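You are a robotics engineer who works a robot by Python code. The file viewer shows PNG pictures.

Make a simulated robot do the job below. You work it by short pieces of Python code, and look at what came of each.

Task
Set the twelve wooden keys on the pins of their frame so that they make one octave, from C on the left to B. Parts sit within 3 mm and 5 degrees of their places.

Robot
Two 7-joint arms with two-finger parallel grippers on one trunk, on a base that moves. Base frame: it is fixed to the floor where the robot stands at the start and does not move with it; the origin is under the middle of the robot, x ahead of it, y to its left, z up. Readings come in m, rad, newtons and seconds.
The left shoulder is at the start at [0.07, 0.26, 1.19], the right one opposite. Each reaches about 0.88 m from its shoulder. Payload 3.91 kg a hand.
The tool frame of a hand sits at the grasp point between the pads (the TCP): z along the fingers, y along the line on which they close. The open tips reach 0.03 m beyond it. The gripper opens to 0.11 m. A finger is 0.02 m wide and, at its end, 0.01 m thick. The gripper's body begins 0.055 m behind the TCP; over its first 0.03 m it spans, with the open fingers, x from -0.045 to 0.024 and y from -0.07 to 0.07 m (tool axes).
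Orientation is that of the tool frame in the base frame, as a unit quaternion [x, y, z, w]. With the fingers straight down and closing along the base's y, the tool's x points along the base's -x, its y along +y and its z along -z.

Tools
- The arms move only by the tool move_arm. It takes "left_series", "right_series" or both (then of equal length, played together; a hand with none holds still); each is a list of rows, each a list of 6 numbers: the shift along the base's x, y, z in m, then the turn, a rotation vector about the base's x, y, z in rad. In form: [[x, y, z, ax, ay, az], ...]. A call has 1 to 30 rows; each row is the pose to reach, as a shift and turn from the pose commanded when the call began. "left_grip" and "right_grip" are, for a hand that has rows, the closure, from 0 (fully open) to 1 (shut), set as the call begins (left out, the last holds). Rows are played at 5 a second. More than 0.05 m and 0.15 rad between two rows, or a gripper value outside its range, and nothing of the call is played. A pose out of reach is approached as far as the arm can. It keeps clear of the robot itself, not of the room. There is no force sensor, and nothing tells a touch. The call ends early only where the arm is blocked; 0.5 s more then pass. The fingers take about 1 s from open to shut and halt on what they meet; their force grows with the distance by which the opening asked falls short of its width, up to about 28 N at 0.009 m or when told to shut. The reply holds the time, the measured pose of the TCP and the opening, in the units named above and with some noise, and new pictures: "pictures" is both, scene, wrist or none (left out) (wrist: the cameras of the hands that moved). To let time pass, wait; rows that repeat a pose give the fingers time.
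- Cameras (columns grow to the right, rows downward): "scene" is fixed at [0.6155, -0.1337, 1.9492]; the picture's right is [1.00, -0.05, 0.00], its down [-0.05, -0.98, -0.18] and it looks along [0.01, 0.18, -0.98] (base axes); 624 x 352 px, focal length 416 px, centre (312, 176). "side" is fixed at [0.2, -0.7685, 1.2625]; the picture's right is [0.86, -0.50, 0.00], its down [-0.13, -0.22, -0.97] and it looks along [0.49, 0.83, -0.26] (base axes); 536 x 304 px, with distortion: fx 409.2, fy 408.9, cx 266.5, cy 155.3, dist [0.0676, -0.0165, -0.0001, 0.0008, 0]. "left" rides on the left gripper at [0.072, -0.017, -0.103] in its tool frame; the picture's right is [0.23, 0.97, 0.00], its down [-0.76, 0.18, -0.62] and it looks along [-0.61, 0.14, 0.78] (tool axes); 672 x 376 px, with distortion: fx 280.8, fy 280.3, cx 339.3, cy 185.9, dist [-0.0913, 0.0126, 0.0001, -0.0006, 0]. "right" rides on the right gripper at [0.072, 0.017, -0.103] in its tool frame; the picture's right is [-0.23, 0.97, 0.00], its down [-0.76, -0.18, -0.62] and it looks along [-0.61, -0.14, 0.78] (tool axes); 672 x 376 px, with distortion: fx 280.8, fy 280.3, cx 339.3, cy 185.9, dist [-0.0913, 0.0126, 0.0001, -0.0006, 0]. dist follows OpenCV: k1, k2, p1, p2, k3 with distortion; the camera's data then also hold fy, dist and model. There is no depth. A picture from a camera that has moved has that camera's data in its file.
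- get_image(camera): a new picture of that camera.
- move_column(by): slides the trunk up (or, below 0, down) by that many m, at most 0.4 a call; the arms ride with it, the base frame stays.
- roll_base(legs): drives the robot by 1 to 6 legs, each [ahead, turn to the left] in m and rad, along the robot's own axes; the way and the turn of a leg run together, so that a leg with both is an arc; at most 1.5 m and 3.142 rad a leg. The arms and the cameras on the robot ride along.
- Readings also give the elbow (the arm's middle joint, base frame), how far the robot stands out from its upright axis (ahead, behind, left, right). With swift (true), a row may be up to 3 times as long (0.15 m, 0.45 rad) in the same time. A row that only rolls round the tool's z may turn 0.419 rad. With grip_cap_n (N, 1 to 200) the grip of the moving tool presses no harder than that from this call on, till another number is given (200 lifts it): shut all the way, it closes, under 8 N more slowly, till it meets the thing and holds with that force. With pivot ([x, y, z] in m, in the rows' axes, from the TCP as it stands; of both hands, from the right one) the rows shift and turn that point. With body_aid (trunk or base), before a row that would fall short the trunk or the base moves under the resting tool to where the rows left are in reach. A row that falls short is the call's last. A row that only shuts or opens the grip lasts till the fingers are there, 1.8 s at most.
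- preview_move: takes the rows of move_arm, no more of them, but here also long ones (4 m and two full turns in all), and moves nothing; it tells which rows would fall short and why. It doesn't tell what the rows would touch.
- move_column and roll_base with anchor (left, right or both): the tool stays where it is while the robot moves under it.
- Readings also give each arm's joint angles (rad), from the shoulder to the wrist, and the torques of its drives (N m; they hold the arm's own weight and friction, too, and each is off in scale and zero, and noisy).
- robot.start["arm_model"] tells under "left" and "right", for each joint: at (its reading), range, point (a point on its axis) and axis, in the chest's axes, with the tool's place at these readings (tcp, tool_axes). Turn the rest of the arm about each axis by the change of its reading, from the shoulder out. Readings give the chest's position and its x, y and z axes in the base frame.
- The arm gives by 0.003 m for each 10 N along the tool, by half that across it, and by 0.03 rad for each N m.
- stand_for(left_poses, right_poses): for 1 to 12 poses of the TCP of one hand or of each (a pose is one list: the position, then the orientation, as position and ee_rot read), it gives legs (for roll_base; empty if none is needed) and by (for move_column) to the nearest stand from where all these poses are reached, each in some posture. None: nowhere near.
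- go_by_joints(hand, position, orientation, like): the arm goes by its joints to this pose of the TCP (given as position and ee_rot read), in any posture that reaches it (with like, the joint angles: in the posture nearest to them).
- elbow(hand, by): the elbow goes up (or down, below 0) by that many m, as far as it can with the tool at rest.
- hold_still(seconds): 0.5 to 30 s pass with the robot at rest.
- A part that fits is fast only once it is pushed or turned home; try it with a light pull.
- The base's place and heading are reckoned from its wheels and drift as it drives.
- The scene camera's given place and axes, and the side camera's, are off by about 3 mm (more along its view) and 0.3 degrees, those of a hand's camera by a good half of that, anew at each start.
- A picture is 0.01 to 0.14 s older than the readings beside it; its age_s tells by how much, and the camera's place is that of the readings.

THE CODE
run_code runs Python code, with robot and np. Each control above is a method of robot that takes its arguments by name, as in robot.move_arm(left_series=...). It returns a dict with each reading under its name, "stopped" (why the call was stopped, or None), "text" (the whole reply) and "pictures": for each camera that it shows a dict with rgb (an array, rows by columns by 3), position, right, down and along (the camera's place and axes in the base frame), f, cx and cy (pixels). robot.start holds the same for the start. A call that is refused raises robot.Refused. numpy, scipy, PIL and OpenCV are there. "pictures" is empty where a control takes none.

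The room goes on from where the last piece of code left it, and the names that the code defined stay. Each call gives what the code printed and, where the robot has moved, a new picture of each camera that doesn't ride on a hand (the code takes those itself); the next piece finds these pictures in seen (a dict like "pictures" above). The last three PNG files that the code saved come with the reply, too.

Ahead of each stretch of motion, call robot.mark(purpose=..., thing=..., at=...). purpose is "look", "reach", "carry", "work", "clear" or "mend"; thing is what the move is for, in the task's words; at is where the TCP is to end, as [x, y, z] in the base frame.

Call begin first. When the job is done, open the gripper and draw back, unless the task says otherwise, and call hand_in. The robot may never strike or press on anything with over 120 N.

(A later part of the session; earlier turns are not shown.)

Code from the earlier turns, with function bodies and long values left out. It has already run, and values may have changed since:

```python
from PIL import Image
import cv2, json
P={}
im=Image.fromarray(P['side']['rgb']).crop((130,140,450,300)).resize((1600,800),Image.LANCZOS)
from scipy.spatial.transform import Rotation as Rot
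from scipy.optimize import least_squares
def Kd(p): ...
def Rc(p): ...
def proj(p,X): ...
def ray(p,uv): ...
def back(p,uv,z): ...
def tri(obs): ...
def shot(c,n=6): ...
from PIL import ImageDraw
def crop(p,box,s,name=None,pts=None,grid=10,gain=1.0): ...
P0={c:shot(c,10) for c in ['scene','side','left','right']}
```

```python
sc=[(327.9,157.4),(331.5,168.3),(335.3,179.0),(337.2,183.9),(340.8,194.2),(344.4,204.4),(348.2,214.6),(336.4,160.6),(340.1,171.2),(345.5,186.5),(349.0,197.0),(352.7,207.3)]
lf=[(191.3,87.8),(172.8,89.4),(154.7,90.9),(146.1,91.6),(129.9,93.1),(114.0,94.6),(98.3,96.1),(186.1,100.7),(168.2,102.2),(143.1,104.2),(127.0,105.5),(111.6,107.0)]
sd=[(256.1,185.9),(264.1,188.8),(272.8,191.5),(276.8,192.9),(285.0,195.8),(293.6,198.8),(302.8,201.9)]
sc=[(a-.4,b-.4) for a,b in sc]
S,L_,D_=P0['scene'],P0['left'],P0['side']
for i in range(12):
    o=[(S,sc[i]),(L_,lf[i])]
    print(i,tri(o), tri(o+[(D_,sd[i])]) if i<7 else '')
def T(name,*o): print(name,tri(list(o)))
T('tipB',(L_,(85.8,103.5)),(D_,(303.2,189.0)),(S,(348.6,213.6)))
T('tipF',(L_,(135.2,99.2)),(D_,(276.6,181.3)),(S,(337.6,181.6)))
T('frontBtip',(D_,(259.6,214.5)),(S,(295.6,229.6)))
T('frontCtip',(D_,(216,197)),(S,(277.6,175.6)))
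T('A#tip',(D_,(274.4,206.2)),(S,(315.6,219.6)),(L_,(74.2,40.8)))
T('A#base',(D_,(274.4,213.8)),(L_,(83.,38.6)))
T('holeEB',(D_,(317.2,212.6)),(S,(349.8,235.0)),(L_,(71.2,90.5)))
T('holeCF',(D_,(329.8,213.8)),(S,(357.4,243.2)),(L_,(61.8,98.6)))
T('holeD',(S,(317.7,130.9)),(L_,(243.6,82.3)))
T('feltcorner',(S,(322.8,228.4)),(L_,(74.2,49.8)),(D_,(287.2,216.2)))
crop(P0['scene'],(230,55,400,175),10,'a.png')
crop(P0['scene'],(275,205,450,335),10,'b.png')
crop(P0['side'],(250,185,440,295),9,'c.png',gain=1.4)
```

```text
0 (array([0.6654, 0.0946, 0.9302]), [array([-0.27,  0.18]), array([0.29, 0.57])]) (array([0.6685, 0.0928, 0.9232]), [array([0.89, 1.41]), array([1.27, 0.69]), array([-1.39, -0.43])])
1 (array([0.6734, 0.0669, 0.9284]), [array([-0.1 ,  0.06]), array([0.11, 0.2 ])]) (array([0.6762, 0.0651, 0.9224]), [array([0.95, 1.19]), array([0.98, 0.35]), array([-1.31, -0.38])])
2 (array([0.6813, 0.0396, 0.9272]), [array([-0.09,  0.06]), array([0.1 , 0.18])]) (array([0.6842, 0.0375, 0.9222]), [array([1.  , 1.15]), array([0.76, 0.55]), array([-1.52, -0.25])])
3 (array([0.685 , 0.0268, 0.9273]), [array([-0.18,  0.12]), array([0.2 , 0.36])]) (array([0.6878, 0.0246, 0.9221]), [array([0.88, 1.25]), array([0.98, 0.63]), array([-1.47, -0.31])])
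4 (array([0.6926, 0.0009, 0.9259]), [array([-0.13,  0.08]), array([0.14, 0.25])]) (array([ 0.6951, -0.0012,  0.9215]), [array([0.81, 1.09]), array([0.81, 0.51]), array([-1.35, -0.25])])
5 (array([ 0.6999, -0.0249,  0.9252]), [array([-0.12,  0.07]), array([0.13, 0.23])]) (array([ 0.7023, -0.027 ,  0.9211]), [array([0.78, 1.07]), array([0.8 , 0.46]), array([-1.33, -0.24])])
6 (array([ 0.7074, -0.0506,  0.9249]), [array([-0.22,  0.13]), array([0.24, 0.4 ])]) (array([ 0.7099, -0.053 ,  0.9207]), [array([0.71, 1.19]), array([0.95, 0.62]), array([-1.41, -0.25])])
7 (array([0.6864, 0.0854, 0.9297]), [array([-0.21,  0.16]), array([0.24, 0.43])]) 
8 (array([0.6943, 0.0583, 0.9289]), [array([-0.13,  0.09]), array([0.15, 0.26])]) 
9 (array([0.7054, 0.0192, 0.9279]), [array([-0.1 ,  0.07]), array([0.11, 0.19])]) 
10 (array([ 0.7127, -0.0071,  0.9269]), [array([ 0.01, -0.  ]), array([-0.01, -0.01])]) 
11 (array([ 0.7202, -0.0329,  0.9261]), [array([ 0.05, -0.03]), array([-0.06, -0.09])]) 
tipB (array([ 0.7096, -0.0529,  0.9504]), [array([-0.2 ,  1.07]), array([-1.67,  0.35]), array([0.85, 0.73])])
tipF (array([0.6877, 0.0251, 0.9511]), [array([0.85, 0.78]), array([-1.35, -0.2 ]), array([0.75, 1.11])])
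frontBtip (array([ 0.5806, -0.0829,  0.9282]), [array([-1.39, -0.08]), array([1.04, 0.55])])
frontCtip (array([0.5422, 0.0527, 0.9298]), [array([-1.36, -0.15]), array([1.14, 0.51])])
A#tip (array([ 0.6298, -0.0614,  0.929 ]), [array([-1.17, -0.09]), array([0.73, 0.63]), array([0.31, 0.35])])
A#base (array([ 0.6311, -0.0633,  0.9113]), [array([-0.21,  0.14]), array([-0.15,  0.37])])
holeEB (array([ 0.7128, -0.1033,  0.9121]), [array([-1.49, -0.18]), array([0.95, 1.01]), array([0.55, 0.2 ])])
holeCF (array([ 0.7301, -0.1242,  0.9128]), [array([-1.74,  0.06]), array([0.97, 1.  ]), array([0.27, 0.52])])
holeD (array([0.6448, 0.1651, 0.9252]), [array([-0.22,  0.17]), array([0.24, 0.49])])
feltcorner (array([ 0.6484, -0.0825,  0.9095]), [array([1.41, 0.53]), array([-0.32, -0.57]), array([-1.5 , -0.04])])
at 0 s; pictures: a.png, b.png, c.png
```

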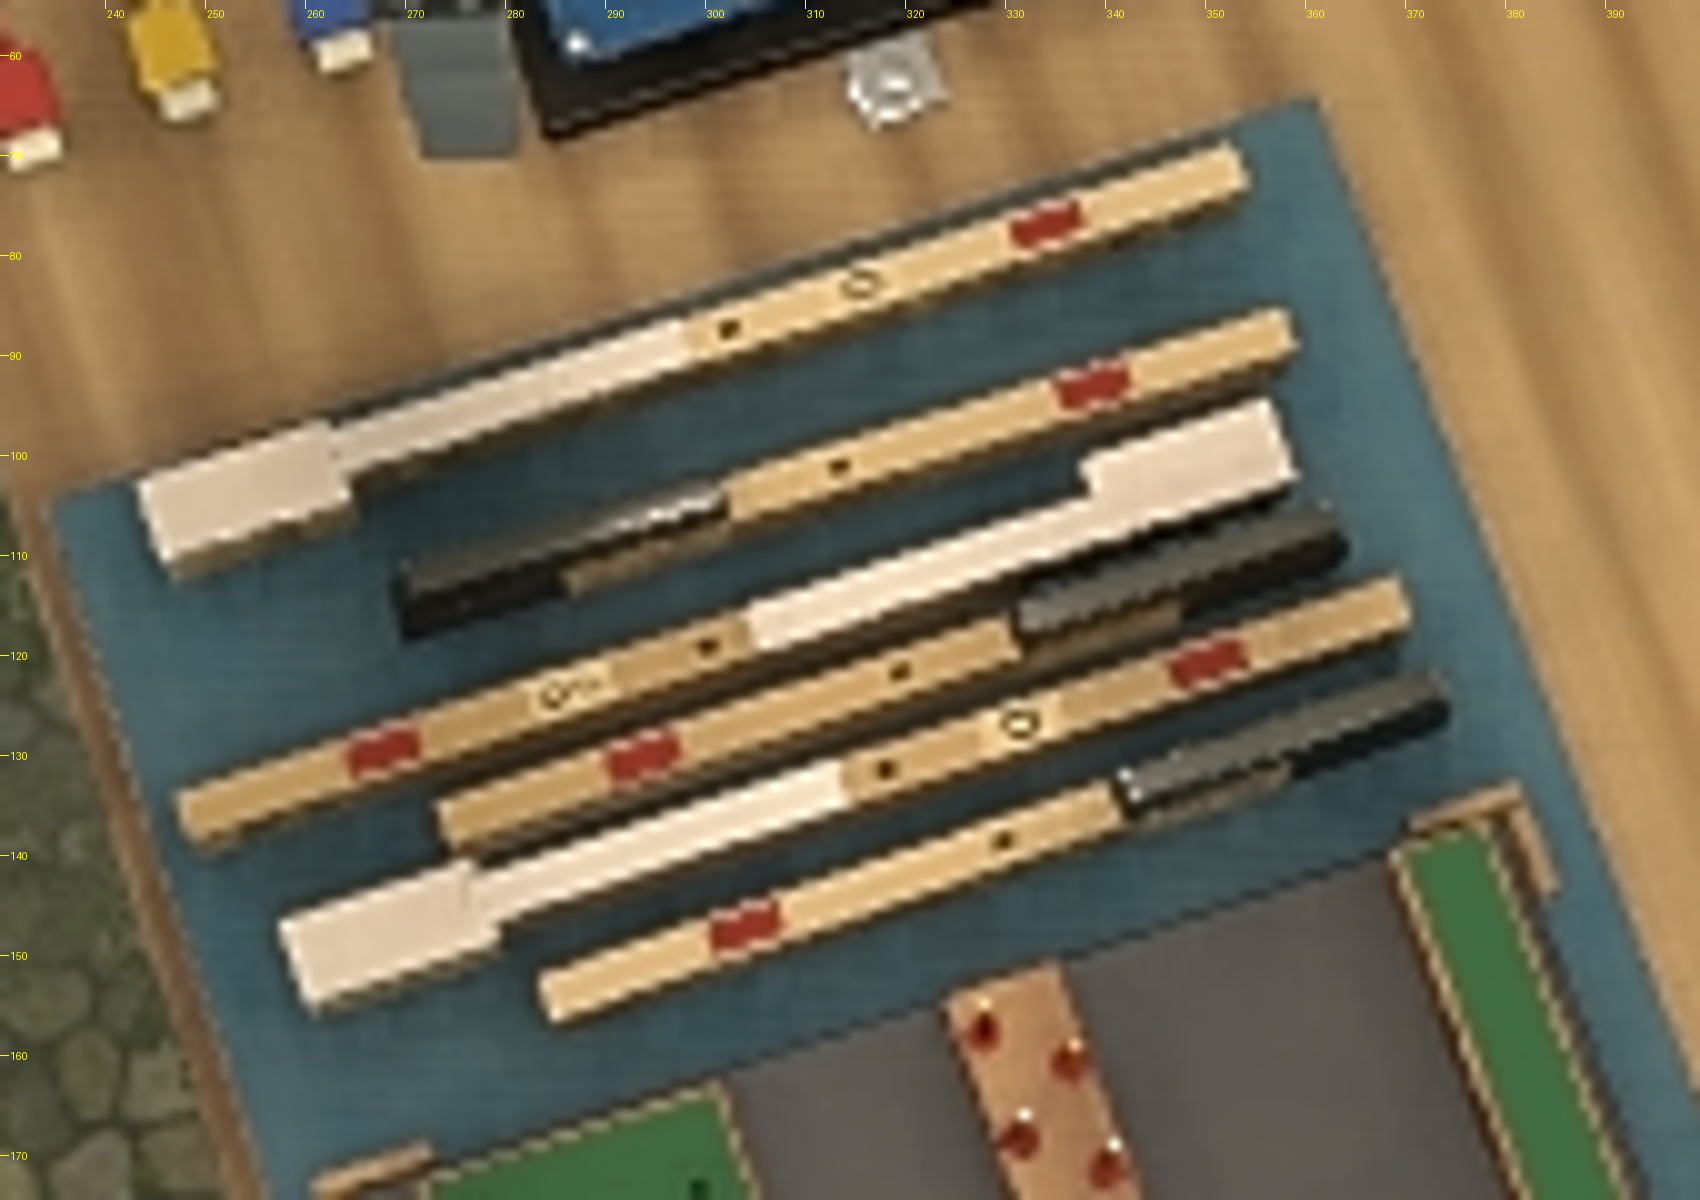

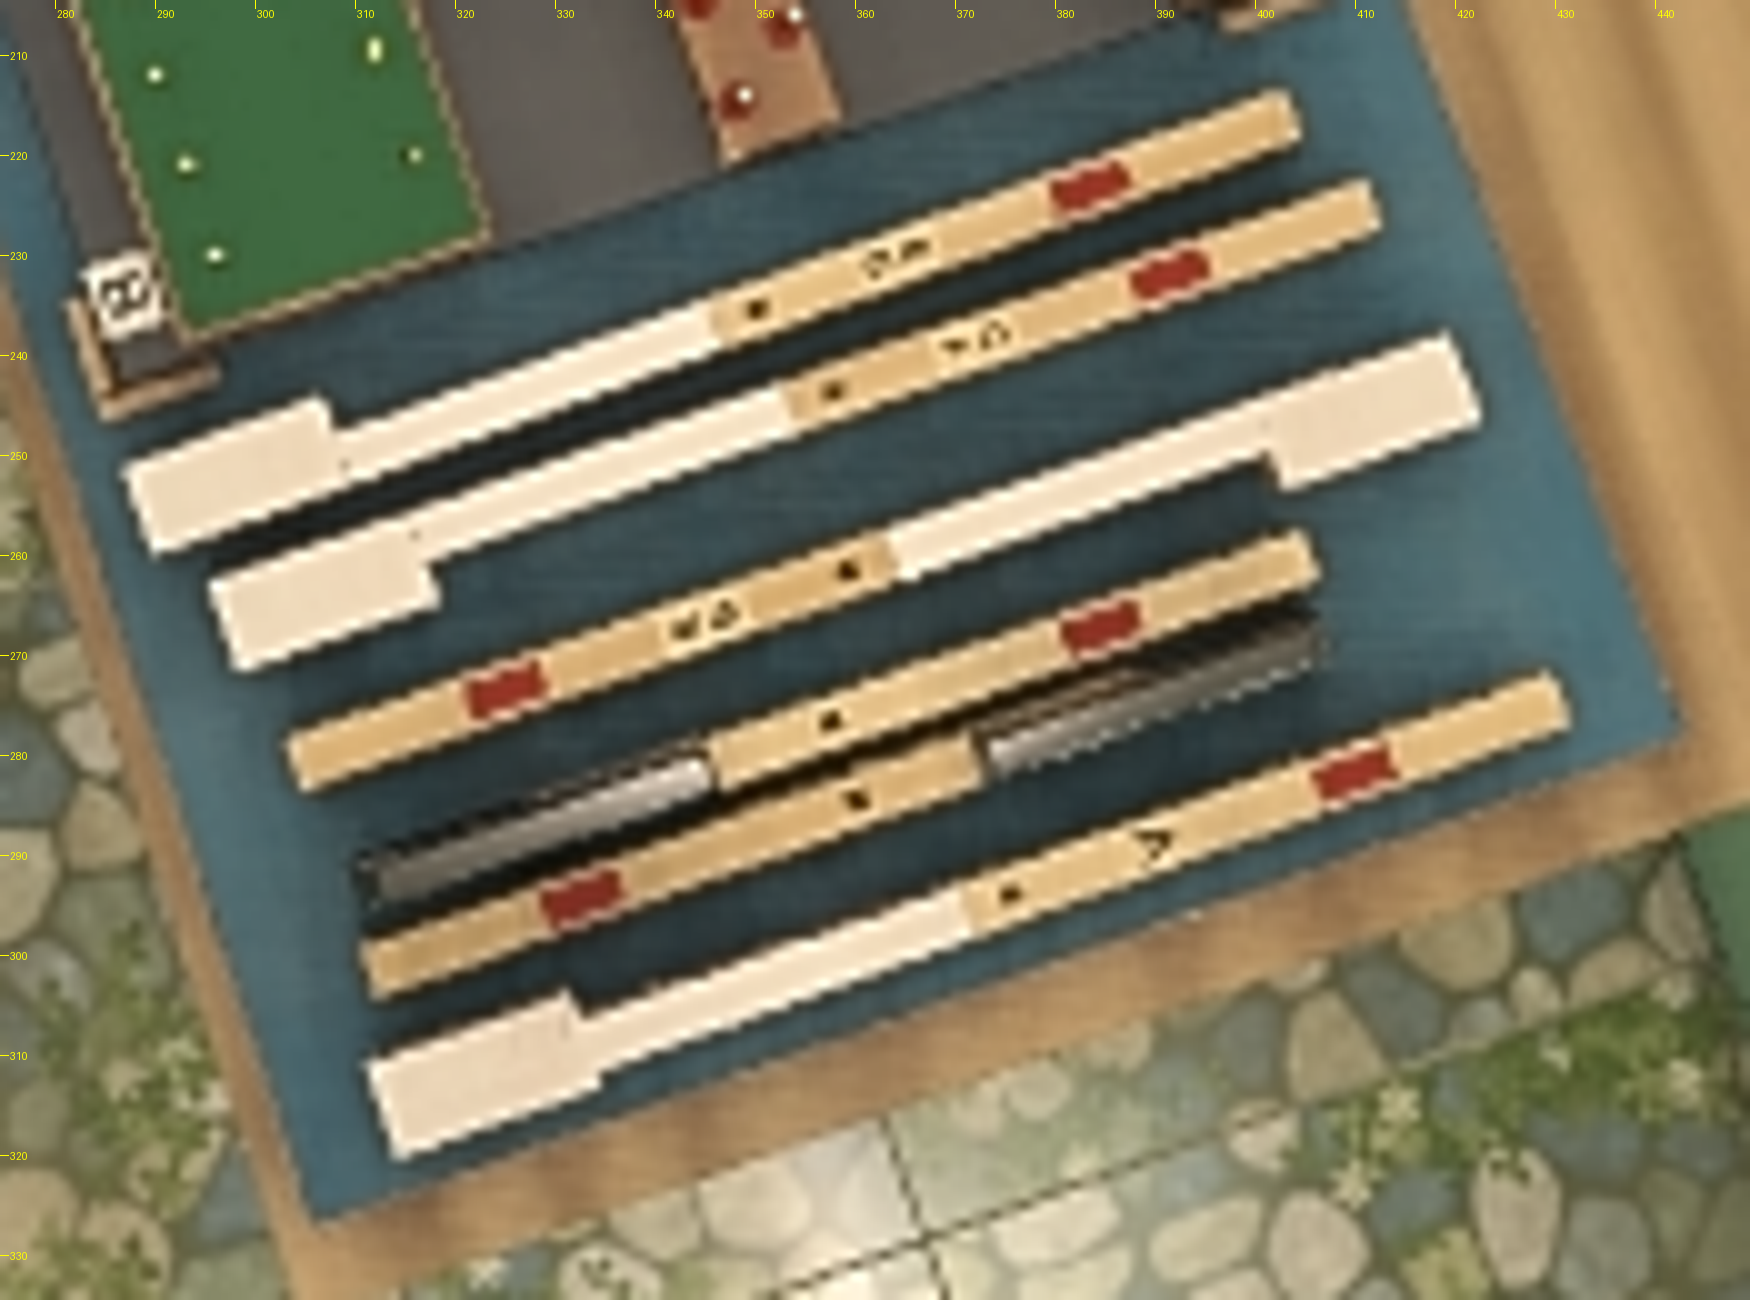

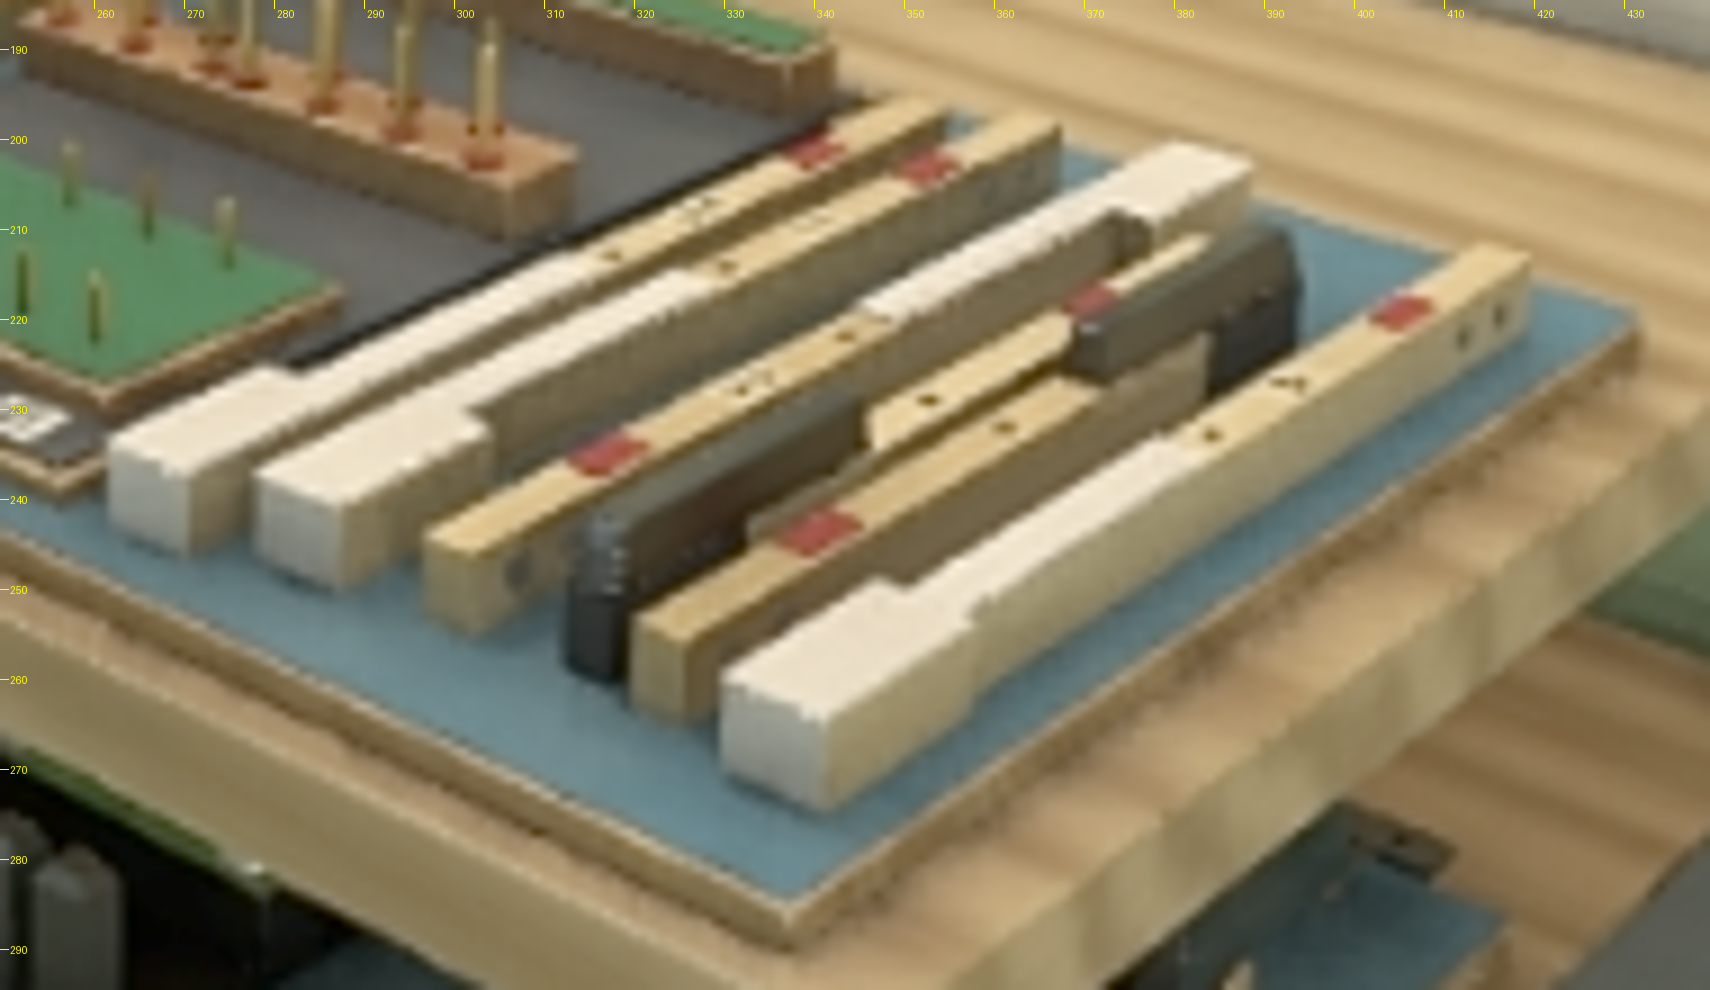

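```python
# keys: hole px, rear-end px (scene), reversed?
def sp(x,y,x0,y0): return (x/10+x0-.5,y/10+y0-.5)
KP={'G':(sp(729,329,230,55),sp(1240,165,230,55)),'b3':(sp(839,467,230,55),sp(1290,330,230,55)),
'CF2':(sp(708,649,230,55),sp(183,818,230,55)),'b2':(sp(900,672,230,55),sp(444,827,230,55)),
'D':(sp(886,769,230,55),sp(1403,598,230,55)),'b1':(sp(1003,841,230,55),sp(545,1000,230,55)),
'EB1':(sp(757,309,275,205),sp(1293,113,275,205)),'CF1':(sp(833,391,275,205),sp(1374,203,275,205)),
'EB2':(sp(848,571,275,205),sp(295,766,275,205)),'b4':(sp(831,721,275,205),sp(1311,553,275,205)),
'b5':(sp(857,800,275,205),sp(368,972,275,205)),'A':(sp(1010,894,275,205),sp(1560,700,275,205))}
pb=back(S,sc,0.921); 
d=pb[0]-pb[6]; th0=np.arctan2(d[1],d[0])-np.pi/2; print('frame yaw',np.degrees(th0),np.linalg.norm(d)/11)
n0=np.array([np.cos(th0),np.sin(th0),0]); t0=np.array([-n0[1],n0[0],0])
print(np.c_[pb@n0,pb@t0])
K0={}
for k,(h,e) in KP.items():
    H,E=back(S,[h,e],0.913); d=E-H; K0[k]=(H,np.arctan2(d[1],d[0]))
    print(k,H,'u,v',round(H@n0,4),round(H@t0,4),'yaw',round(np.degrees(K0[k][1]),1),'len',round(np.linalg.norm(d),4))
for nm,uv,z in [('tab1',(305,333),.885),('tab2',(232,104),.885),('tab3',(525,258),.885),('base',(236,220),.2),('sign',(355,28),.89),('sign',(415,10),.89)]:
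    X=back(S,[uv],z)[0]; print(nm,X,X@n0,X@t0)
print(tri([(D_,(259,81)),(L_,(560,338))]))
AM=robot.start['arm_model']
def fk(q,hand='right'):
    m=AM[hand]; R=np.eye(3); t=np.zeros(3); pts=[]
    for i in range(7):
        a=np.array(m['axis'][i]);a=a/np.linalg.norm(a);p=np.array(m['point'][i])
        pts.append(R@p+t)
        Ri=Rot.from_rotvec(a*(q[i]-m['at'][i])).as_matrix()
        t=R@(p-Ri@p)+t; R=R@Ri
    return R@np.array(m['tcp'])+t, R@np.array(m['tool_axes']).T, pts
def Rdown(yaw):  # tool x along yaw, fingers down
    c,s=np.cos(yaw),np.sin(yaw); return np.array([[c,s,0],[s,-c,0],[0,0,-1.]])
rg=np.array(AM['right']['range'])
def ik(p,R,q0,hand='right'):
    mid=rg.mean(1);hw=(rg[:,1]-rg[:,0])/2
    def f(q):
        P_,R_,_=fk(q,hand)
        return np.r_[(P_-p)*100,Rot.from_matrix(R_@R.T).as_rotvec()*30,0.1*((q-mid)/hw)**3]
    r=least_squares(f,np.clip(q0,rg[:,0]+1e-3,rg[:,1]-1e-3),bounds=(rg[:,0],rg[:,1]))
    return r.x,np.linalg.norm(r.fun[:3])/100
for fw in (0,0.08,0.14):
  for zc in (1.19,1.3):
    print('fw',fw,'chest',zc)
    for nm,u,v in [('G',0.64,0.09),('C',0.64,-0.09),('B',0.64,-0.25),('A',0.66,-0.41),('b5',0.72,-0.38)]:
        q,e=ik(np.array([u-fw,v,0.94-zc]),Rdown(0),np.array([1.5,.5,-1.2,1.5,-1,.7,0]))
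        print('  ',nm,np.round(q,2),round(e,4))
```

```text
frame yaw 15.83827097738005 0.013894105312948879
[[ 0.6678 -0.0885]
 [ 0.6671 -0.118 ]
 [ 0.6672 -0.1469]
 [ 0.6675 -0.1602]
 [ 0.6674 -0.1876]
 [ 0.6674 -0.2145]
 [ 0.6678 -0.2414]
 [ 0.6854 -0.1033]
 [ 0.6852 -0.132 ]
 [ 0.685  -0.1731]
 [ 0.6844 -0.2008]
 [ 0.6844 -0.2279]]
G [0.6119 0.2895 0.913 ] u,v 0.6677 0.1115 yaw 15.8 len 0.1428
b3 [0.6388 0.2499 0.913 ] u,v 0.6828 0.0661 yaw 14.7 len 0.1245
CF2 [0.6023 0.2022 0.913 ] u,v 0.6346 0.0301 yaw -164.4 len 0.1423
b2 [0.6517 0.1934 0.913 ] u,v 0.6798 0.0082 yaw -163.5 len 0.1246
D [0.6467 0.1676 0.913 ] u,v 0.6679 -0.0152 yaw 16.0 len 0.1421
b1 [0.6757 0.147  0.913 ] u,v 0.6902 -0.043 yaw -163.3 len 0.1245
EB1 [ 0.7115 -0.1018  0.913 ] u,v 0.6567 -0.2921 yaw 16.9 len 0.1425
CF1 [ 0.7288 -0.1227  0.913 ] u,v 0.6676 -0.3169 yaw 15.9 len 0.1426
EB2 [ 0.7294 -0.1661  0.913 ] u,v 0.6564 -0.3589 yaw -164.0 len 0.1425
b4 [ 0.7227 -0.2014  0.913 ] u,v 0.6403 -0.391 yaw 15.8 len 0.1246
b5 [ 0.7277 -0.2203  0.913 ] u,v 0.6399 -0.4106 yaw -164.2 len 0.1248
A [ 0.7629 -0.2441  0.913 ] u,v 0.6673 -0.4431 yaw 15.7 len 0.1422
tab1 [ 0.5884 -0.3301  0.885 ] 0.4759387737811328 -0.4781159486062222
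tab2 [0.4211 0.2636 0.885 ] 0.47701318169250767 0.13867369046137418
tab3 [ 1.1484 -0.1794  0.885 ] 1.0558294809283306 -0.4860445786311597
base [0.3038 0.0085 0.2   ] 0.2945939836386037 -0.07472910221214032
sign [0.7651 0.4645 0.89  ] 0.8628111074879312 0.2380718370895009
sign [0.9357 0.5102 0.89  ] 1.0394750910673616 0.2354764350836489
(array([1.1149, 0.9665, 1.068 ]), [array([-10.4 ,   7.88]), array([-11.13,  21.04])])
fw 0 chest 1.19
   G [ 1.83 -0.4  -2.44  0.8  -0.83  0.8  -0.13] 0.0233
   C [ 1.82 -0.03 -2.2   1.02 -1.14  0.53 -0.48] 0.0
   B [ 1.84  0.31 -2.19  1.2  -1.16  0.43 -0.68] 0.0
   A [ 1.8   0.45 -2.29  0.86 -1.21  0.55 -1.13] 0.0
   b5 [ 1.69  0.2  -2.57  0.44 -1.11  0.9  -1.15] 0.0107
fw 0 chest 1.3
   G [ 1.6  -0.4  -2.44  0.69 -0.83  0.63 -0.21] 0.0303
   C [ 1.56 -0.06 -2.12  0.83 -1.14  0.36 -0.61] 0.0
   B [ 1.59  0.3  -2.08  1.05 -1.14  0.26 -0.78] 0.0
   A [ 1.54  0.41 -2.16  0.67 -1.15  0.44 -1.21] 0.0
   b5 [ 1.49  0.19 -2.57  0.35 -0.91  0.85 -1.03] 0.0139
fw 0.08 chest 1.19
   G [ 1.84 -0.38 -2.15  0.97 -1.12  0.58 -0.16] 0.0
   C [ 1.89  0.12 -2.1   1.51 -1.1   0.34 -0.18] 0.0
   B [ 1.91  0.48 -2.15  1.65 -1.13  0.27 -0.42] 0.0
   A [ 1.91  0.71 -2.2   1.42 -1.2   0.31 -0.88] 0.0
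   b5 [ 1.84  0.5  -2.23  1.09 -1.2   0.45 -0.97] 0.0
fw 0.08 chest 1.3
   G [ 1.51 -0.4  -2.01  0.7  -1.25  0.27 -0.41] 0.0017
   C [ 1.62  0.11 -2.06  1.38 -1.1   0.14 -0.28] 0.0
   B [ 1.63  0.48 -2.06  1.53 -1.11  0.08 -0.51] 0.0
   A [ 1.61  0.71 -2.04  1.3  -1.14  0.14 -0.96] 0.0
   b5 [ 1.57  0.49 -2.08  0.94 -1.15  0.29 -1.06] 0.0
fw 0.14 chest 1.19
   G [ 1.87 -0.29 -2.02  1.31 -1.11  0.42  0.06] 0.0
   C [ 1.92  0.17 -2.07  1.79 -1.08  0.24  0.03] 0.0
   B [ 1.95  0.56 -2.13  1.92 -1.13  0.18 -0.25] 0.0
   A [ 1.97  0.85 -2.2   1.71 -1.22  0.21 -0.75] 0.0
   b5 [ 1.91  0.67 -2.19  1.47 -1.19  0.3  -0.8 ] 0.0
fw 0.14 chest 1.3
   G [ 1.58 -0.31 -2.02  1.15 -1.16  0.19 -0.07] 0.0
   C [ 1.65  0.16 -2.06  1.66 -1.09  0.03 -0.08] 0.0
   B [ 1.65  0.56 -2.07  1.8  -1.11 -0.04 -0.35] 0.0
   A [ 1.63  0.85 -2.03  1.6  -1.15  0.03 -0.83] 0.0
   b5 [ 1.61  0.67 -2.05  1.34 -1.14  0.13 -0.88] 0.0
at 0 s; pictures: none, as the robot has not moved
```

```python
def rel(X,yaw,b):
    c,s=np.cos(b[2]),np.sin(b[2]); d=X[:2]-b[:2]
    return np.array([c*d[0]+s*d[1],-s*d[0]+c*d[1],X[2]]),yaw-b[2]
for b in [np.array([0.11,0.0,0.0]),np.array([0.107,0.015,0.276]),np.array([0.105,0.027,0.5])]:
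    print('base',b)
    for k in ['G','CF2','b2','b1','EB2','b5','A']:
        H,y=K0[k]; off=-0.045 if k[0]=='b' else -0.02
        X=H+off*np.array([np.cos(y),np.sin(y),0]); X[2]=0.935
        p,yy=rel(X,y,b); p[2]-=1.19
        out=[]
        for j7 in ([2.6,-2.6] if abs(y)>2 else [0]):
            q,e=ik(p,Rdown(yy),np.array([1.8,.2,-2,1.5,-1,.4,j7])); 
            print('  ',k,np.round(q,2),round(e,4),'margin',round(np.min(np.minimum(q-rg[:,0],rg[:,1]-q)),2))
crop(P0['side'],(100,40,300,180),8,'a.png')
crop(P0['left'],(360,100,672,376),5,'b.png',grid=20)
```

```text
base [0.11 0.   0.  ]
   G [ 1.64 -0.4  -1.65  1.11 -1.28  0.07 -0.31] 0.0803 margin 0.0
   CF2 [ 1.66 -0.4  -1.7   1.   -1.36  0.14  2.72] 0.0421 margin 0.0
   CF2 [ 2.   -0.4  -2.22  1.34 -0.65  0.49 -3.  ] 0.0552 margin 0.0
   b2 [ 1.7  -0.4  -1.85  0.85 -1.22  0.28  2.59] 0.0593 margin 0.0
   b2 [ 1.99 -0.4  -2.43  1.17 -0.4   0.64 -3.  ] 0.0704 margin 0.0
   b1 [ 1.76 -0.4  -2.07  0.81 -1.11  0.48  2.6 ] 0.0443 margin 0.0
   b1 [ 1.99 -0.4  -2.57  1.12 -0.3   0.73 -3.  ] 0.0535 margin 0.0
   EB2 [ 1.81  0.15 -2.13  1.13 -1.19  0.43  2.29] 0.0 margin 0.28
   EB2 [ 2.13 -0.04 -2.57  1.68 -0.57  0.32 -3.  ] 0.0882 margin 0.0
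   b5 [ 1.79  0.18 -2.18  1.01 -1.19  0.48  2.15] 0.0 margin 0.27
   b5 [ 2.12  0.02 -2.57  1.7  -0.63  0.26 -3.  ] 0.1062 margin 0.0
   A [ 1.84  0.33 -2.18  1.24 -1.15  0.41 -0.93] 0.0 margin 0.31
base [0.107 0.015 0.276]
   G [ 1.71 -0.4  -1.85  0.86 -1.38  0.31 -0.29] 0.0076 margin 0.0
   CF2 [ 1.78 -0.2  -1.95  1.18 -1.26  0.35  2.96] 0.0 margin 0.04
   CF2 [ 1.99 -0.29 -2.37  1.32 -0.73  0.59 -3.  ] 0.0 margin 0.0
   b2 [ 1.75 -0.3  -2.16  0.75 -1.24  0.58  2.66] 0.0 margin 0.1
   b2 [ 1.97 -0.31 -2.57  1.15 -0.55  0.72 -3.  ] 0.013 margin 0.0
   b1 [ 1.76 -0.16 -2.1   0.88 -1.24  0.5   2.63] 0.0 margin 0.22
   b1 [ 2.01 -0.21 -2.57  1.28 -0.54  0.64 -3.  ] 0.0225 margin 0.0
   EB2 [ 1.88  0.65 -2.13  1.55 -1.2   0.26  2.45] 0.0 margin 0.26
   EB2 [ 2.15  0.35 -2.57  1.98 -0.81  0.08 -3.  ] 0.0859 margin 0.0
   b5 [ 1.88  0.7  -2.16  1.45 -1.22  0.28  2.3 ] 0.0 margin 0.25
   b5 [ 2.14  0.42 -2.57  2.   -0.89  0.01 -3.  ] 0.1049 margin 0.0
   A [ 1.94  0.83 -2.2   1.59 -1.22  0.24 -0.85] 0.0 margin 0.25
base [0.105 0.027 0.5  ]
   G [ 1.86 -0.08 -2.08  1.38 -1.1   0.38  0.12] 0.0 margin 0.33
   CF2 [ 1.66  0.18 -1.71  1.42 -1.47  0.14  3.  ] 0.0151 margin 0.0
   CF2 [ 1.96  0.09 -2.22  1.63 -0.94  0.35 -2.96] 0.0 margin 0.04
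   b2 [ 1.79  0.16 -2.01  1.3  -1.24  0.32  2.92] 0.0 margin 0.08
   b2 [ 2.03  0.   -2.57  1.44 -0.61  0.56 -3.  ] 0.003 margin 0.0
   b1 [ 1.81  0.28 -2.04  1.37 -1.22  0.3   2.87] 0.0 margin 0.13
   b1 [ 2.06  0.11 -2.57  1.56 -0.63  0.46 -3.  ] 0.0163 margin 0.0
   EB2 [ 1.99  1.05 -2.19  1.78 -1.29  0.15  2.48] 0.0 margin 0.18
   EB2 [ 2.2   0.74 -2.57  2.21 -1.06 -0.07 -3.  ] 0.0861 margin 0.0
   b5 [ 2.01  1.11 -2.2   1.66 -1.32  0.17  2.3 ] 0.0 margin 0.15
   b5 [ 2.2   0.82 -2.57  2.23 -1.15 -0.14 -3.  ] 0.1063 margin 0.0
   A [ 2.07  1.25 -2.22  1.76 -1.38  0.12 -0.88] 0.0 margin 0.09
at 0 s; pictures: a.png, b.png
```

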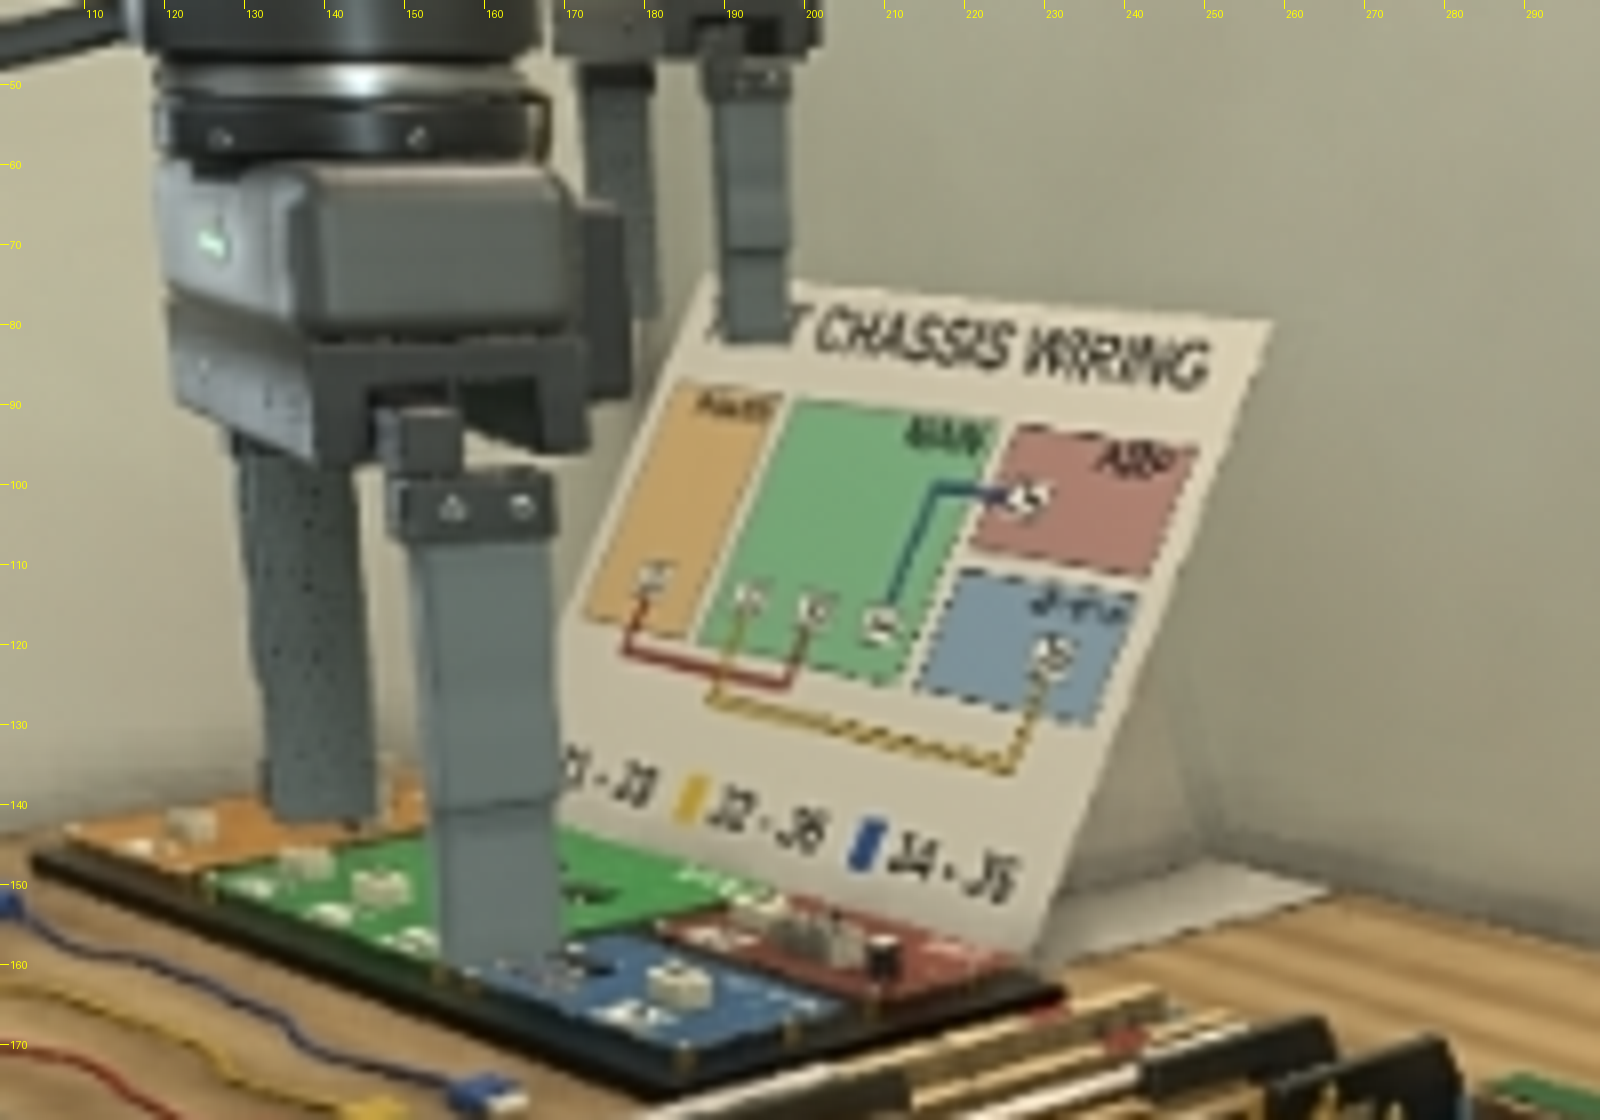

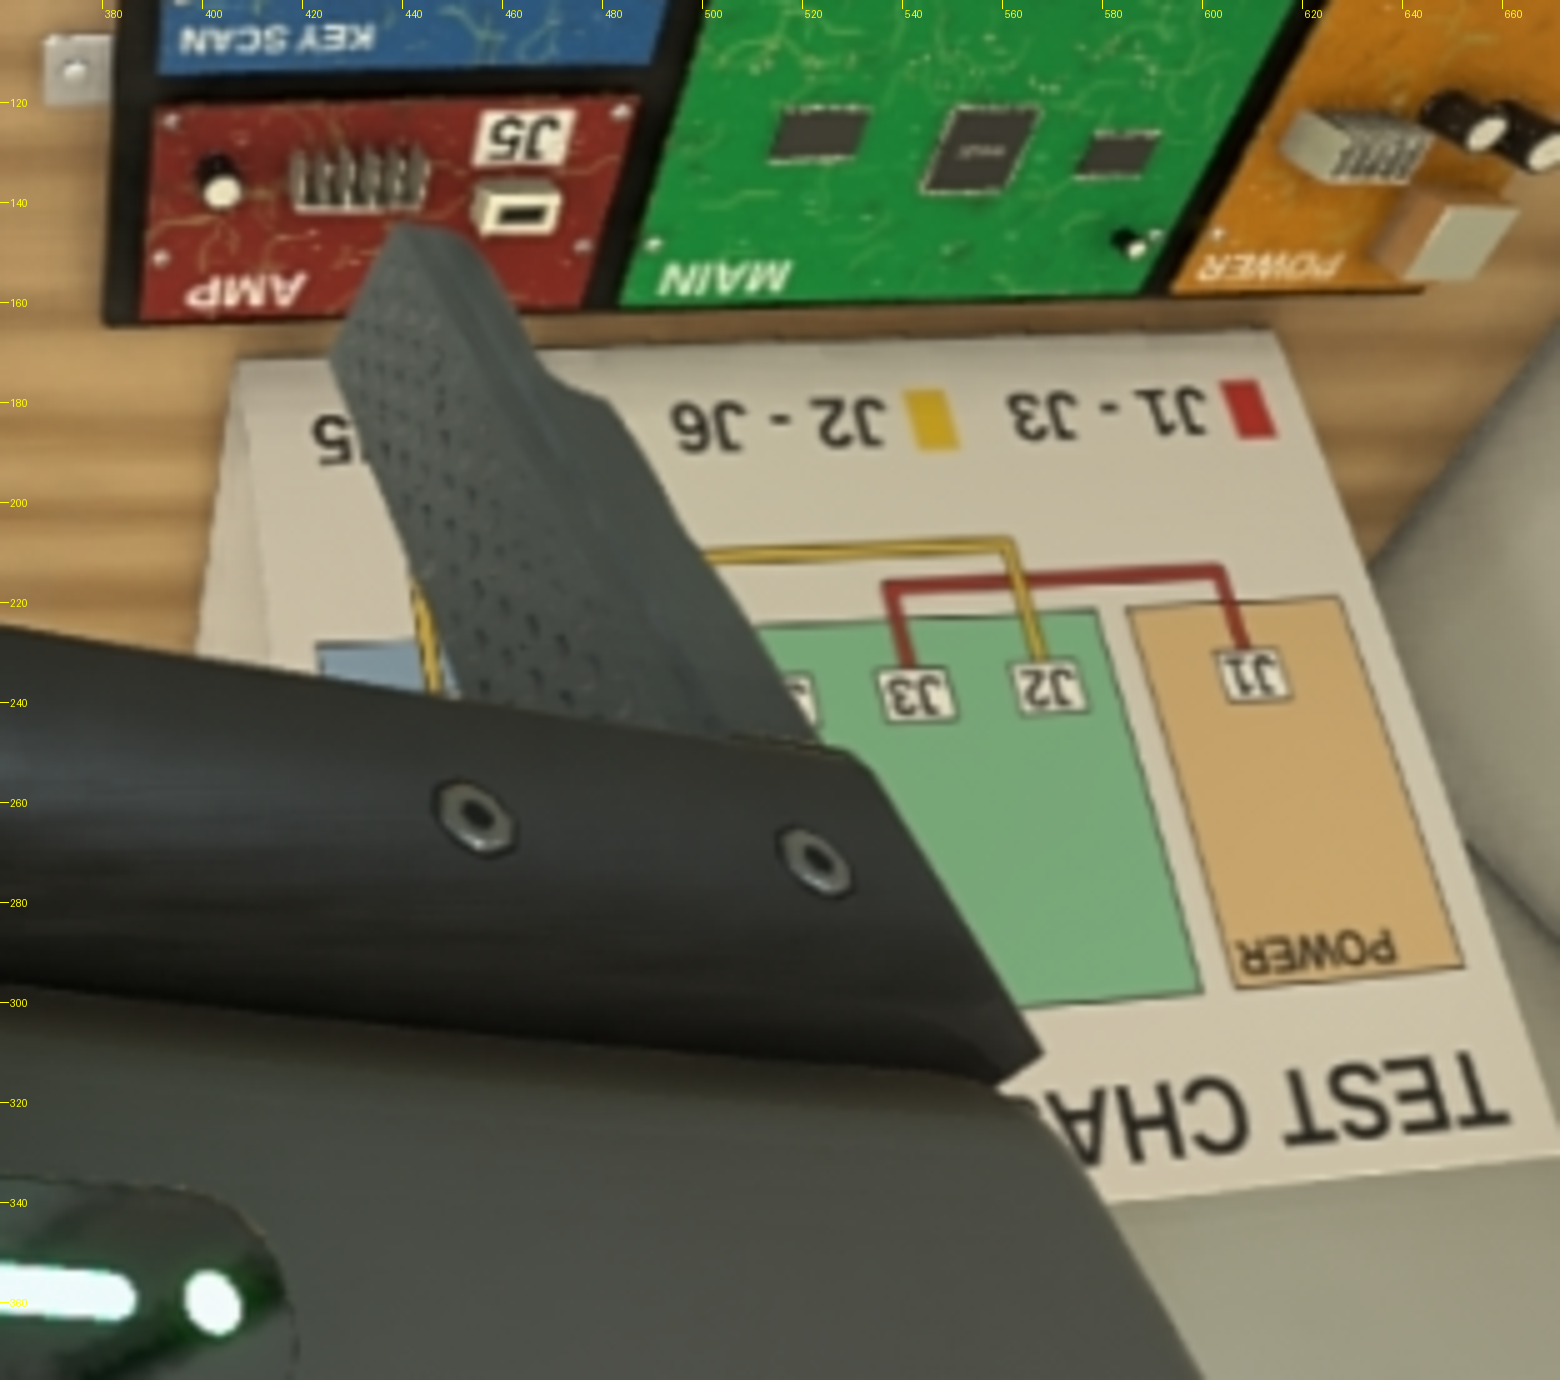

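```python
def evalstand(fw,hd,zc,verbose=False):
    b=np.array([fw*np.cos(hd/2),fw*np.sin(hd/2),hd]); worst=9;wk=None
    for k in ['G','CF2','b2','b1','EB2','b5','A']:
        H,y=K0[k]; off=-0.045 if k[0]=='b' else -0.025
        for z in (0.935,1.03):
            X=H+off*np.array([np.cos(y),np.sin(y),0]); X[2]=z
            p,yy=rel(X,y,b); p[2]-=zc
            q,e=ik(p,Rdown(yy),np.array([1.8,.2,-2,1.5,-1,.4,2.6 if abs(y)>2 else 0]))
            m=np.min(np.minimum(q-rg[:,0],rg[:,1]-q))-e*10
            if verbose: print(k,z,np.round(q,2),round(m,2))
            if m<worst: worst=m;wk=k
    return round(worst,2),wk
for fw in (0.07,0.10,0.13):
  for hd in (0.3,0.4,0.5):
    print(fw,hd,[evalstand(fw,hd,zc) for zc in (1.19,1.27,1.35)])
```

```text
0.07 0.3 [(np.float64(-0.1), 'G'), (np.float64(-0.13), 'G'), (np.float64(-0.21), 'G')]
0.07 0.4 [(np.float64(0.05), 'CF2'), (np.float64(0.06), 'CF2'), (np.float64(0.03), 'G')]
0.07 0.5 [(np.float64(-0.0), 'CF2'), (np.float64(-0.0), 'CF2'), (np.float64(0.02), 'CF2')]
0.1 0.3 [(np.float64(-0.03), 'G'), (np.float64(-0.05), 'G'), (np.float64(-0.12), 'G')]
0.1 0.4 [(np.float64(-0.0), 'CF2'), (np.float64(-0.0), 'CF2'), (np.float64(0.01), 'CF2')]
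0.1 0.5 [(np.float64(-0.1), 'CF2'), (np.float64(-0.09), 'CF2'), (np.float64(-0.01), 'CF2')]
0.13 0.3 [(np.float64(-0.0), 'CF2'), (np.float64(-0.0), 'G'), (np.float64(-0.04), 'G')]
0.13 0.4 [(np.float64(-0.12), 'CF2'), (np.float64(-0.11), 'CF2'), (np.float64(-0.02), 'CF2')]
0.13 0.5 [(np.float64(-0.25), 'CF2'), (np.float64(-0.24), 'CF2'), (np.float64(-0.15), 'CF2')]
at 0 s; pictures: none, as the robot has not moved
```

```python
evalstand(0.08,0.4,1.19,True)
R_=P0['right']
crop(R_,(170,130,290,270),9,'a.png',gain=1.5)
crop(R_,(430,85,560,215),9,'b.png',gain=1.5)
```

```text
G 0.935 [ 1.83 -0.26 -2.13  1.06 -1.13  0.51 -0.07] 0.14
G 1.03 [ 2.04 -0.27 -2.18  1.1  -1.09  0.73 -0.04] 0.13
CF2 0.935 [ 1.78 -0.02 -1.97  1.25 -1.25  0.33  2.98] 0.03
CF2 1.03 [ 2.   -0.04 -2.02  1.27 -1.25  0.54  2.99] 0.01
b2 0.935 [ 1.75 -0.1  -2.1   0.87 -1.26  0.48  2.68] 0.21
b2 1.03 [ 1.95 -0.13 -2.21  0.9  -1.25  0.72  2.7 ] 0.21
b1 0.935 [ 1.77  0.03 -2.09  0.98 -1.24  0.44  2.65] 0.22
b1 1.03 [ 1.97 -0.   -2.2   1.   -1.25  0.67  2.66] 0.22
EB2 0.935 [ 1.91  0.8  -2.16  1.53 -1.24  0.25  2.39] 0.23
EB2 1.03 [ 2.16  0.74 -2.3   1.53 -1.28  0.43  2.39] 0.18
b5 0.935 [ 1.91  0.86 -2.18  1.43 -1.25  0.26  2.24] 0.21
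b5 1.03 [ 2.17  0.8  -2.35  1.44 -1.31  0.45  2.23] 0.16
A 0.935 [ 1.98  1.   -2.22  1.59 -1.27  0.21 -0.9 ] 0.2
A 1.03 [ 2.27  0.93 -2.39  1.59 -1.34  0.39 -0.91] 0.13
at 0 s; pictures: a.png, b.png
```

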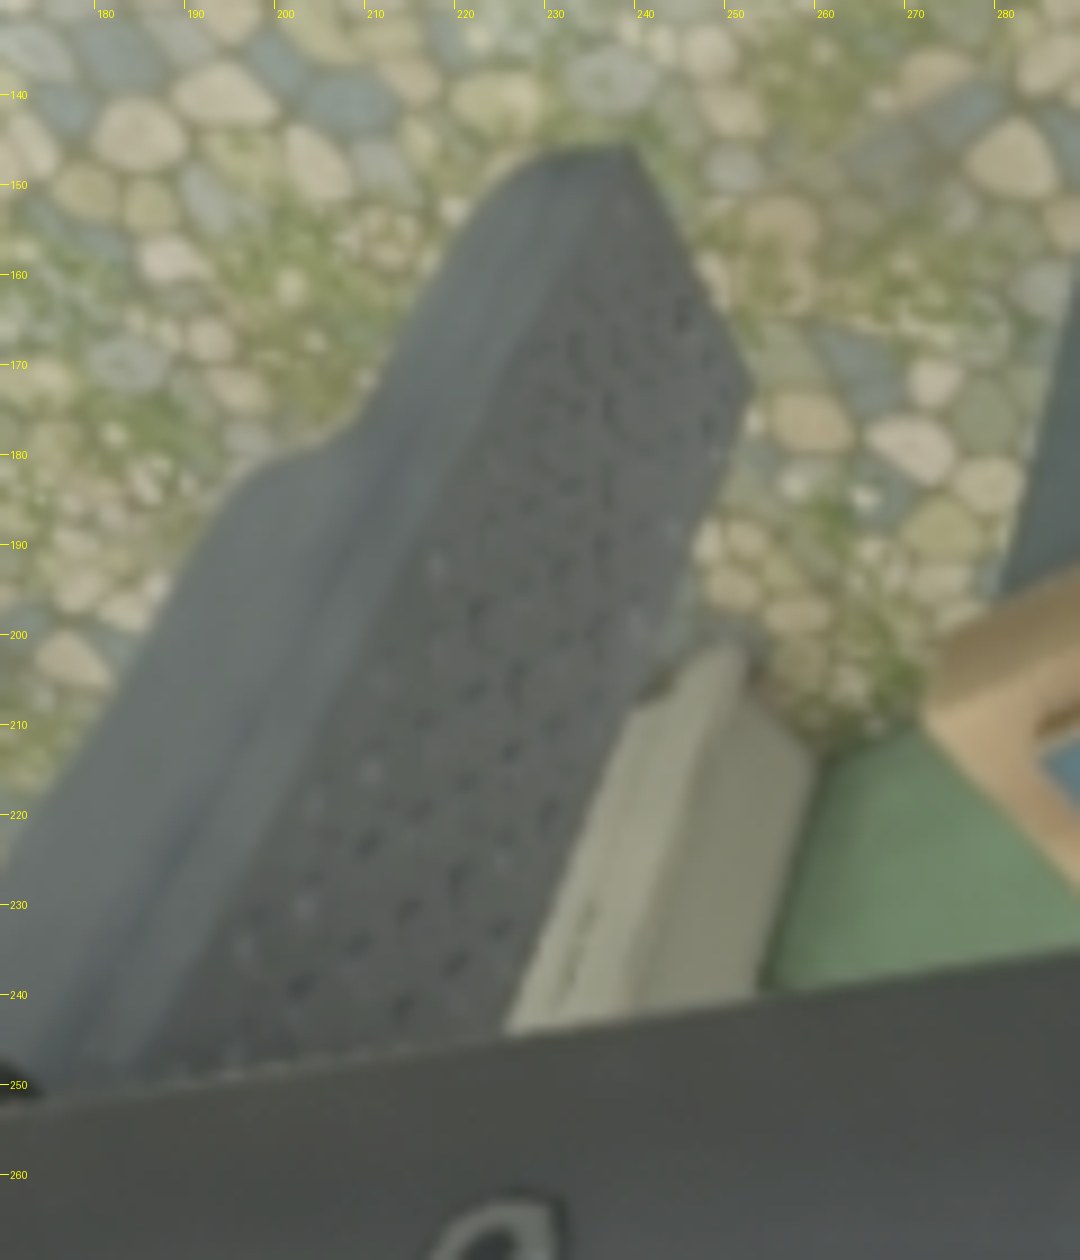

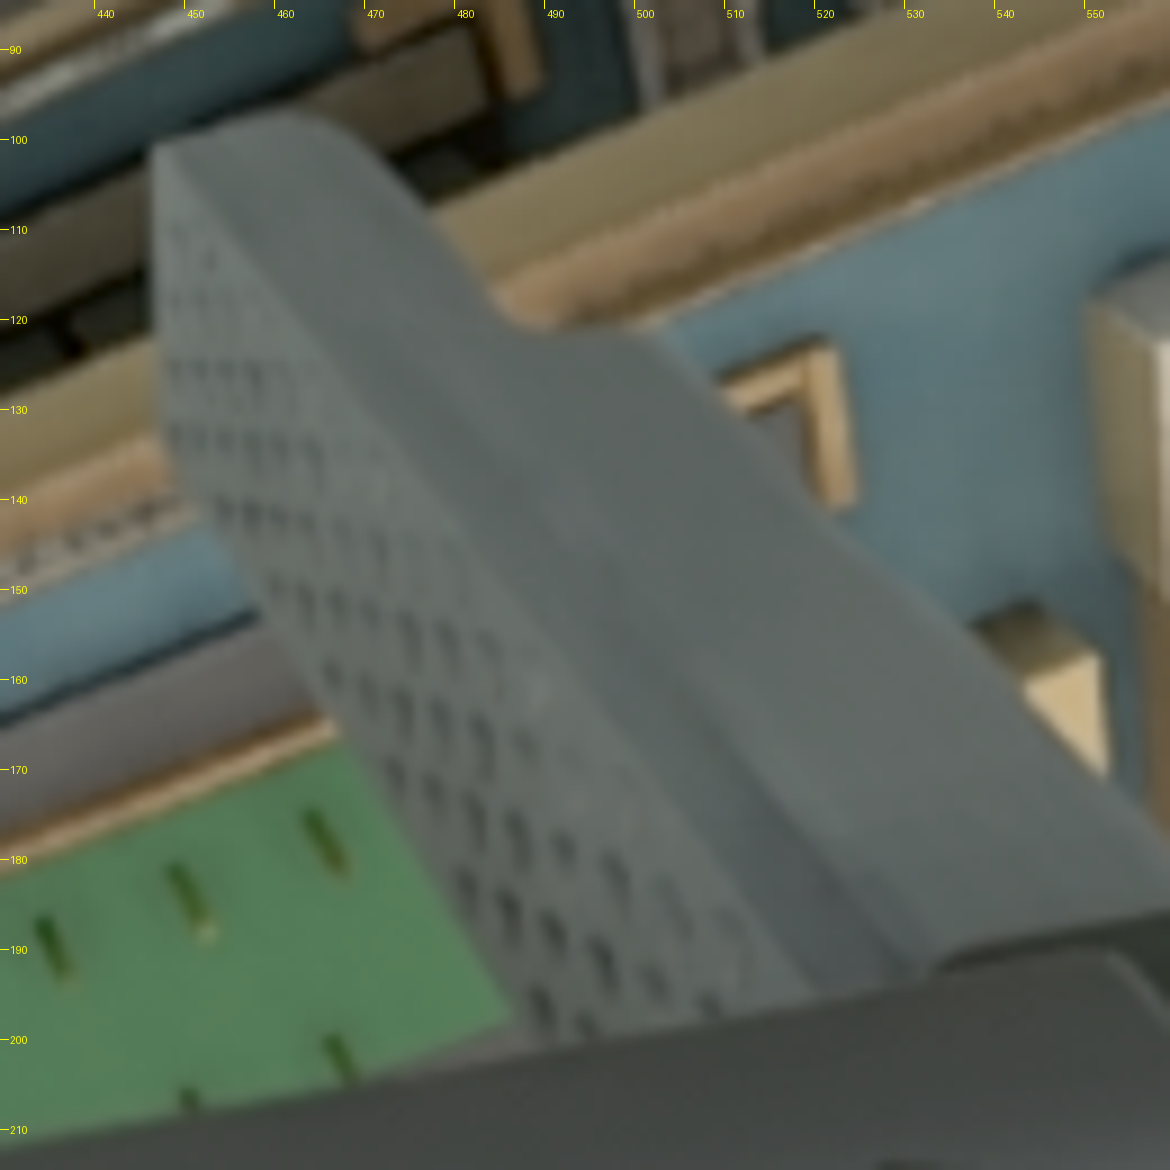

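```python
st=robot.start
Rt=Rot.from_quat(st['right_ee_rot']).as_matrix(); pt=np.array(st['right_position'])
camT=dict(R_); camT['position']=Rt.T@(R_['position']-pt)
for k in('right','down','along'): camT[k]=Rt.T@R_[k]
print({k:camT[k] for k in('position','right','down','along')})
def onplane(p,uv,ax,val):
    v=ray(p,uv);o=np.array(p['position']);return o+v*((val-o[ax])/v[:,ax])[:,None]
def cp(x,y,x0,y0,s): return (x/s+x0-.5,y/s+y0-.5)
A_=[cp(x,y,170,130,9) for x,y in [(634,144),(540,152),(470,215),(350,425),(245,475),(0,870)]]
B_=[cp(x,y,430,85,9) for x,y in [(153,146),(290,110),(350,137),(510,315),(650,332),(1170,850),(815,990)]]
print(onplane(camT,A_,0,0.01));print(onplane(camT,B_,0,0.01))
print(onplane(camT,[A_[0],cp(755,385,170,130,9)],1,-0.055));print(onplane(camT,[B_[0],cp(163,450,430,85,9),cp(510,1017,430,85,9),B_[-1]],1,0.055))
```

```text
{'position': array([ 0.0731,  0.0189, -0.102 ]), 'right': array([-0.2259,  0.9742,  0.0007]), 'down': array([-0.7603, -0.1759, -0.6252]), 'along': array([-0.6089, -0.1417,  0.7805])}
[[ 0.01   -0.0516  0.03  ]
 [ 0.01   -0.0586  0.0318]
 [ 0.01   -0.0611  0.0254]
 [ 0.01   -0.0606  0.0042]
 [ 0.01   -0.0658  0.0014]
 [ 0.01   -0.0658 -0.0273]]
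[[ 0.01    0.0591  0.0316]
 [ 0.01    0.0671  0.0328]
 [ 0.01    0.0687  0.028 ]
 [ 0.01    0.0684  0.0062]
 [ 0.01    0.0733  0.0023]
 [ 0.01    0.0737 -0.0372]
 [ 0.01    0.0596 -0.0408]]
[[ 0.0069 -0.055   0.0364]
 [-0.0124 -0.055   0.0361]]
[[ 0.0164  0.055   0.018 ]
 [-0.0003  0.055   0.0165]
 [-0.0005  0.055  -0.0292]
 [ 0.0171  0.055  -0.0476]]
at 0 s; pictures: none, as the robot has not moved
```

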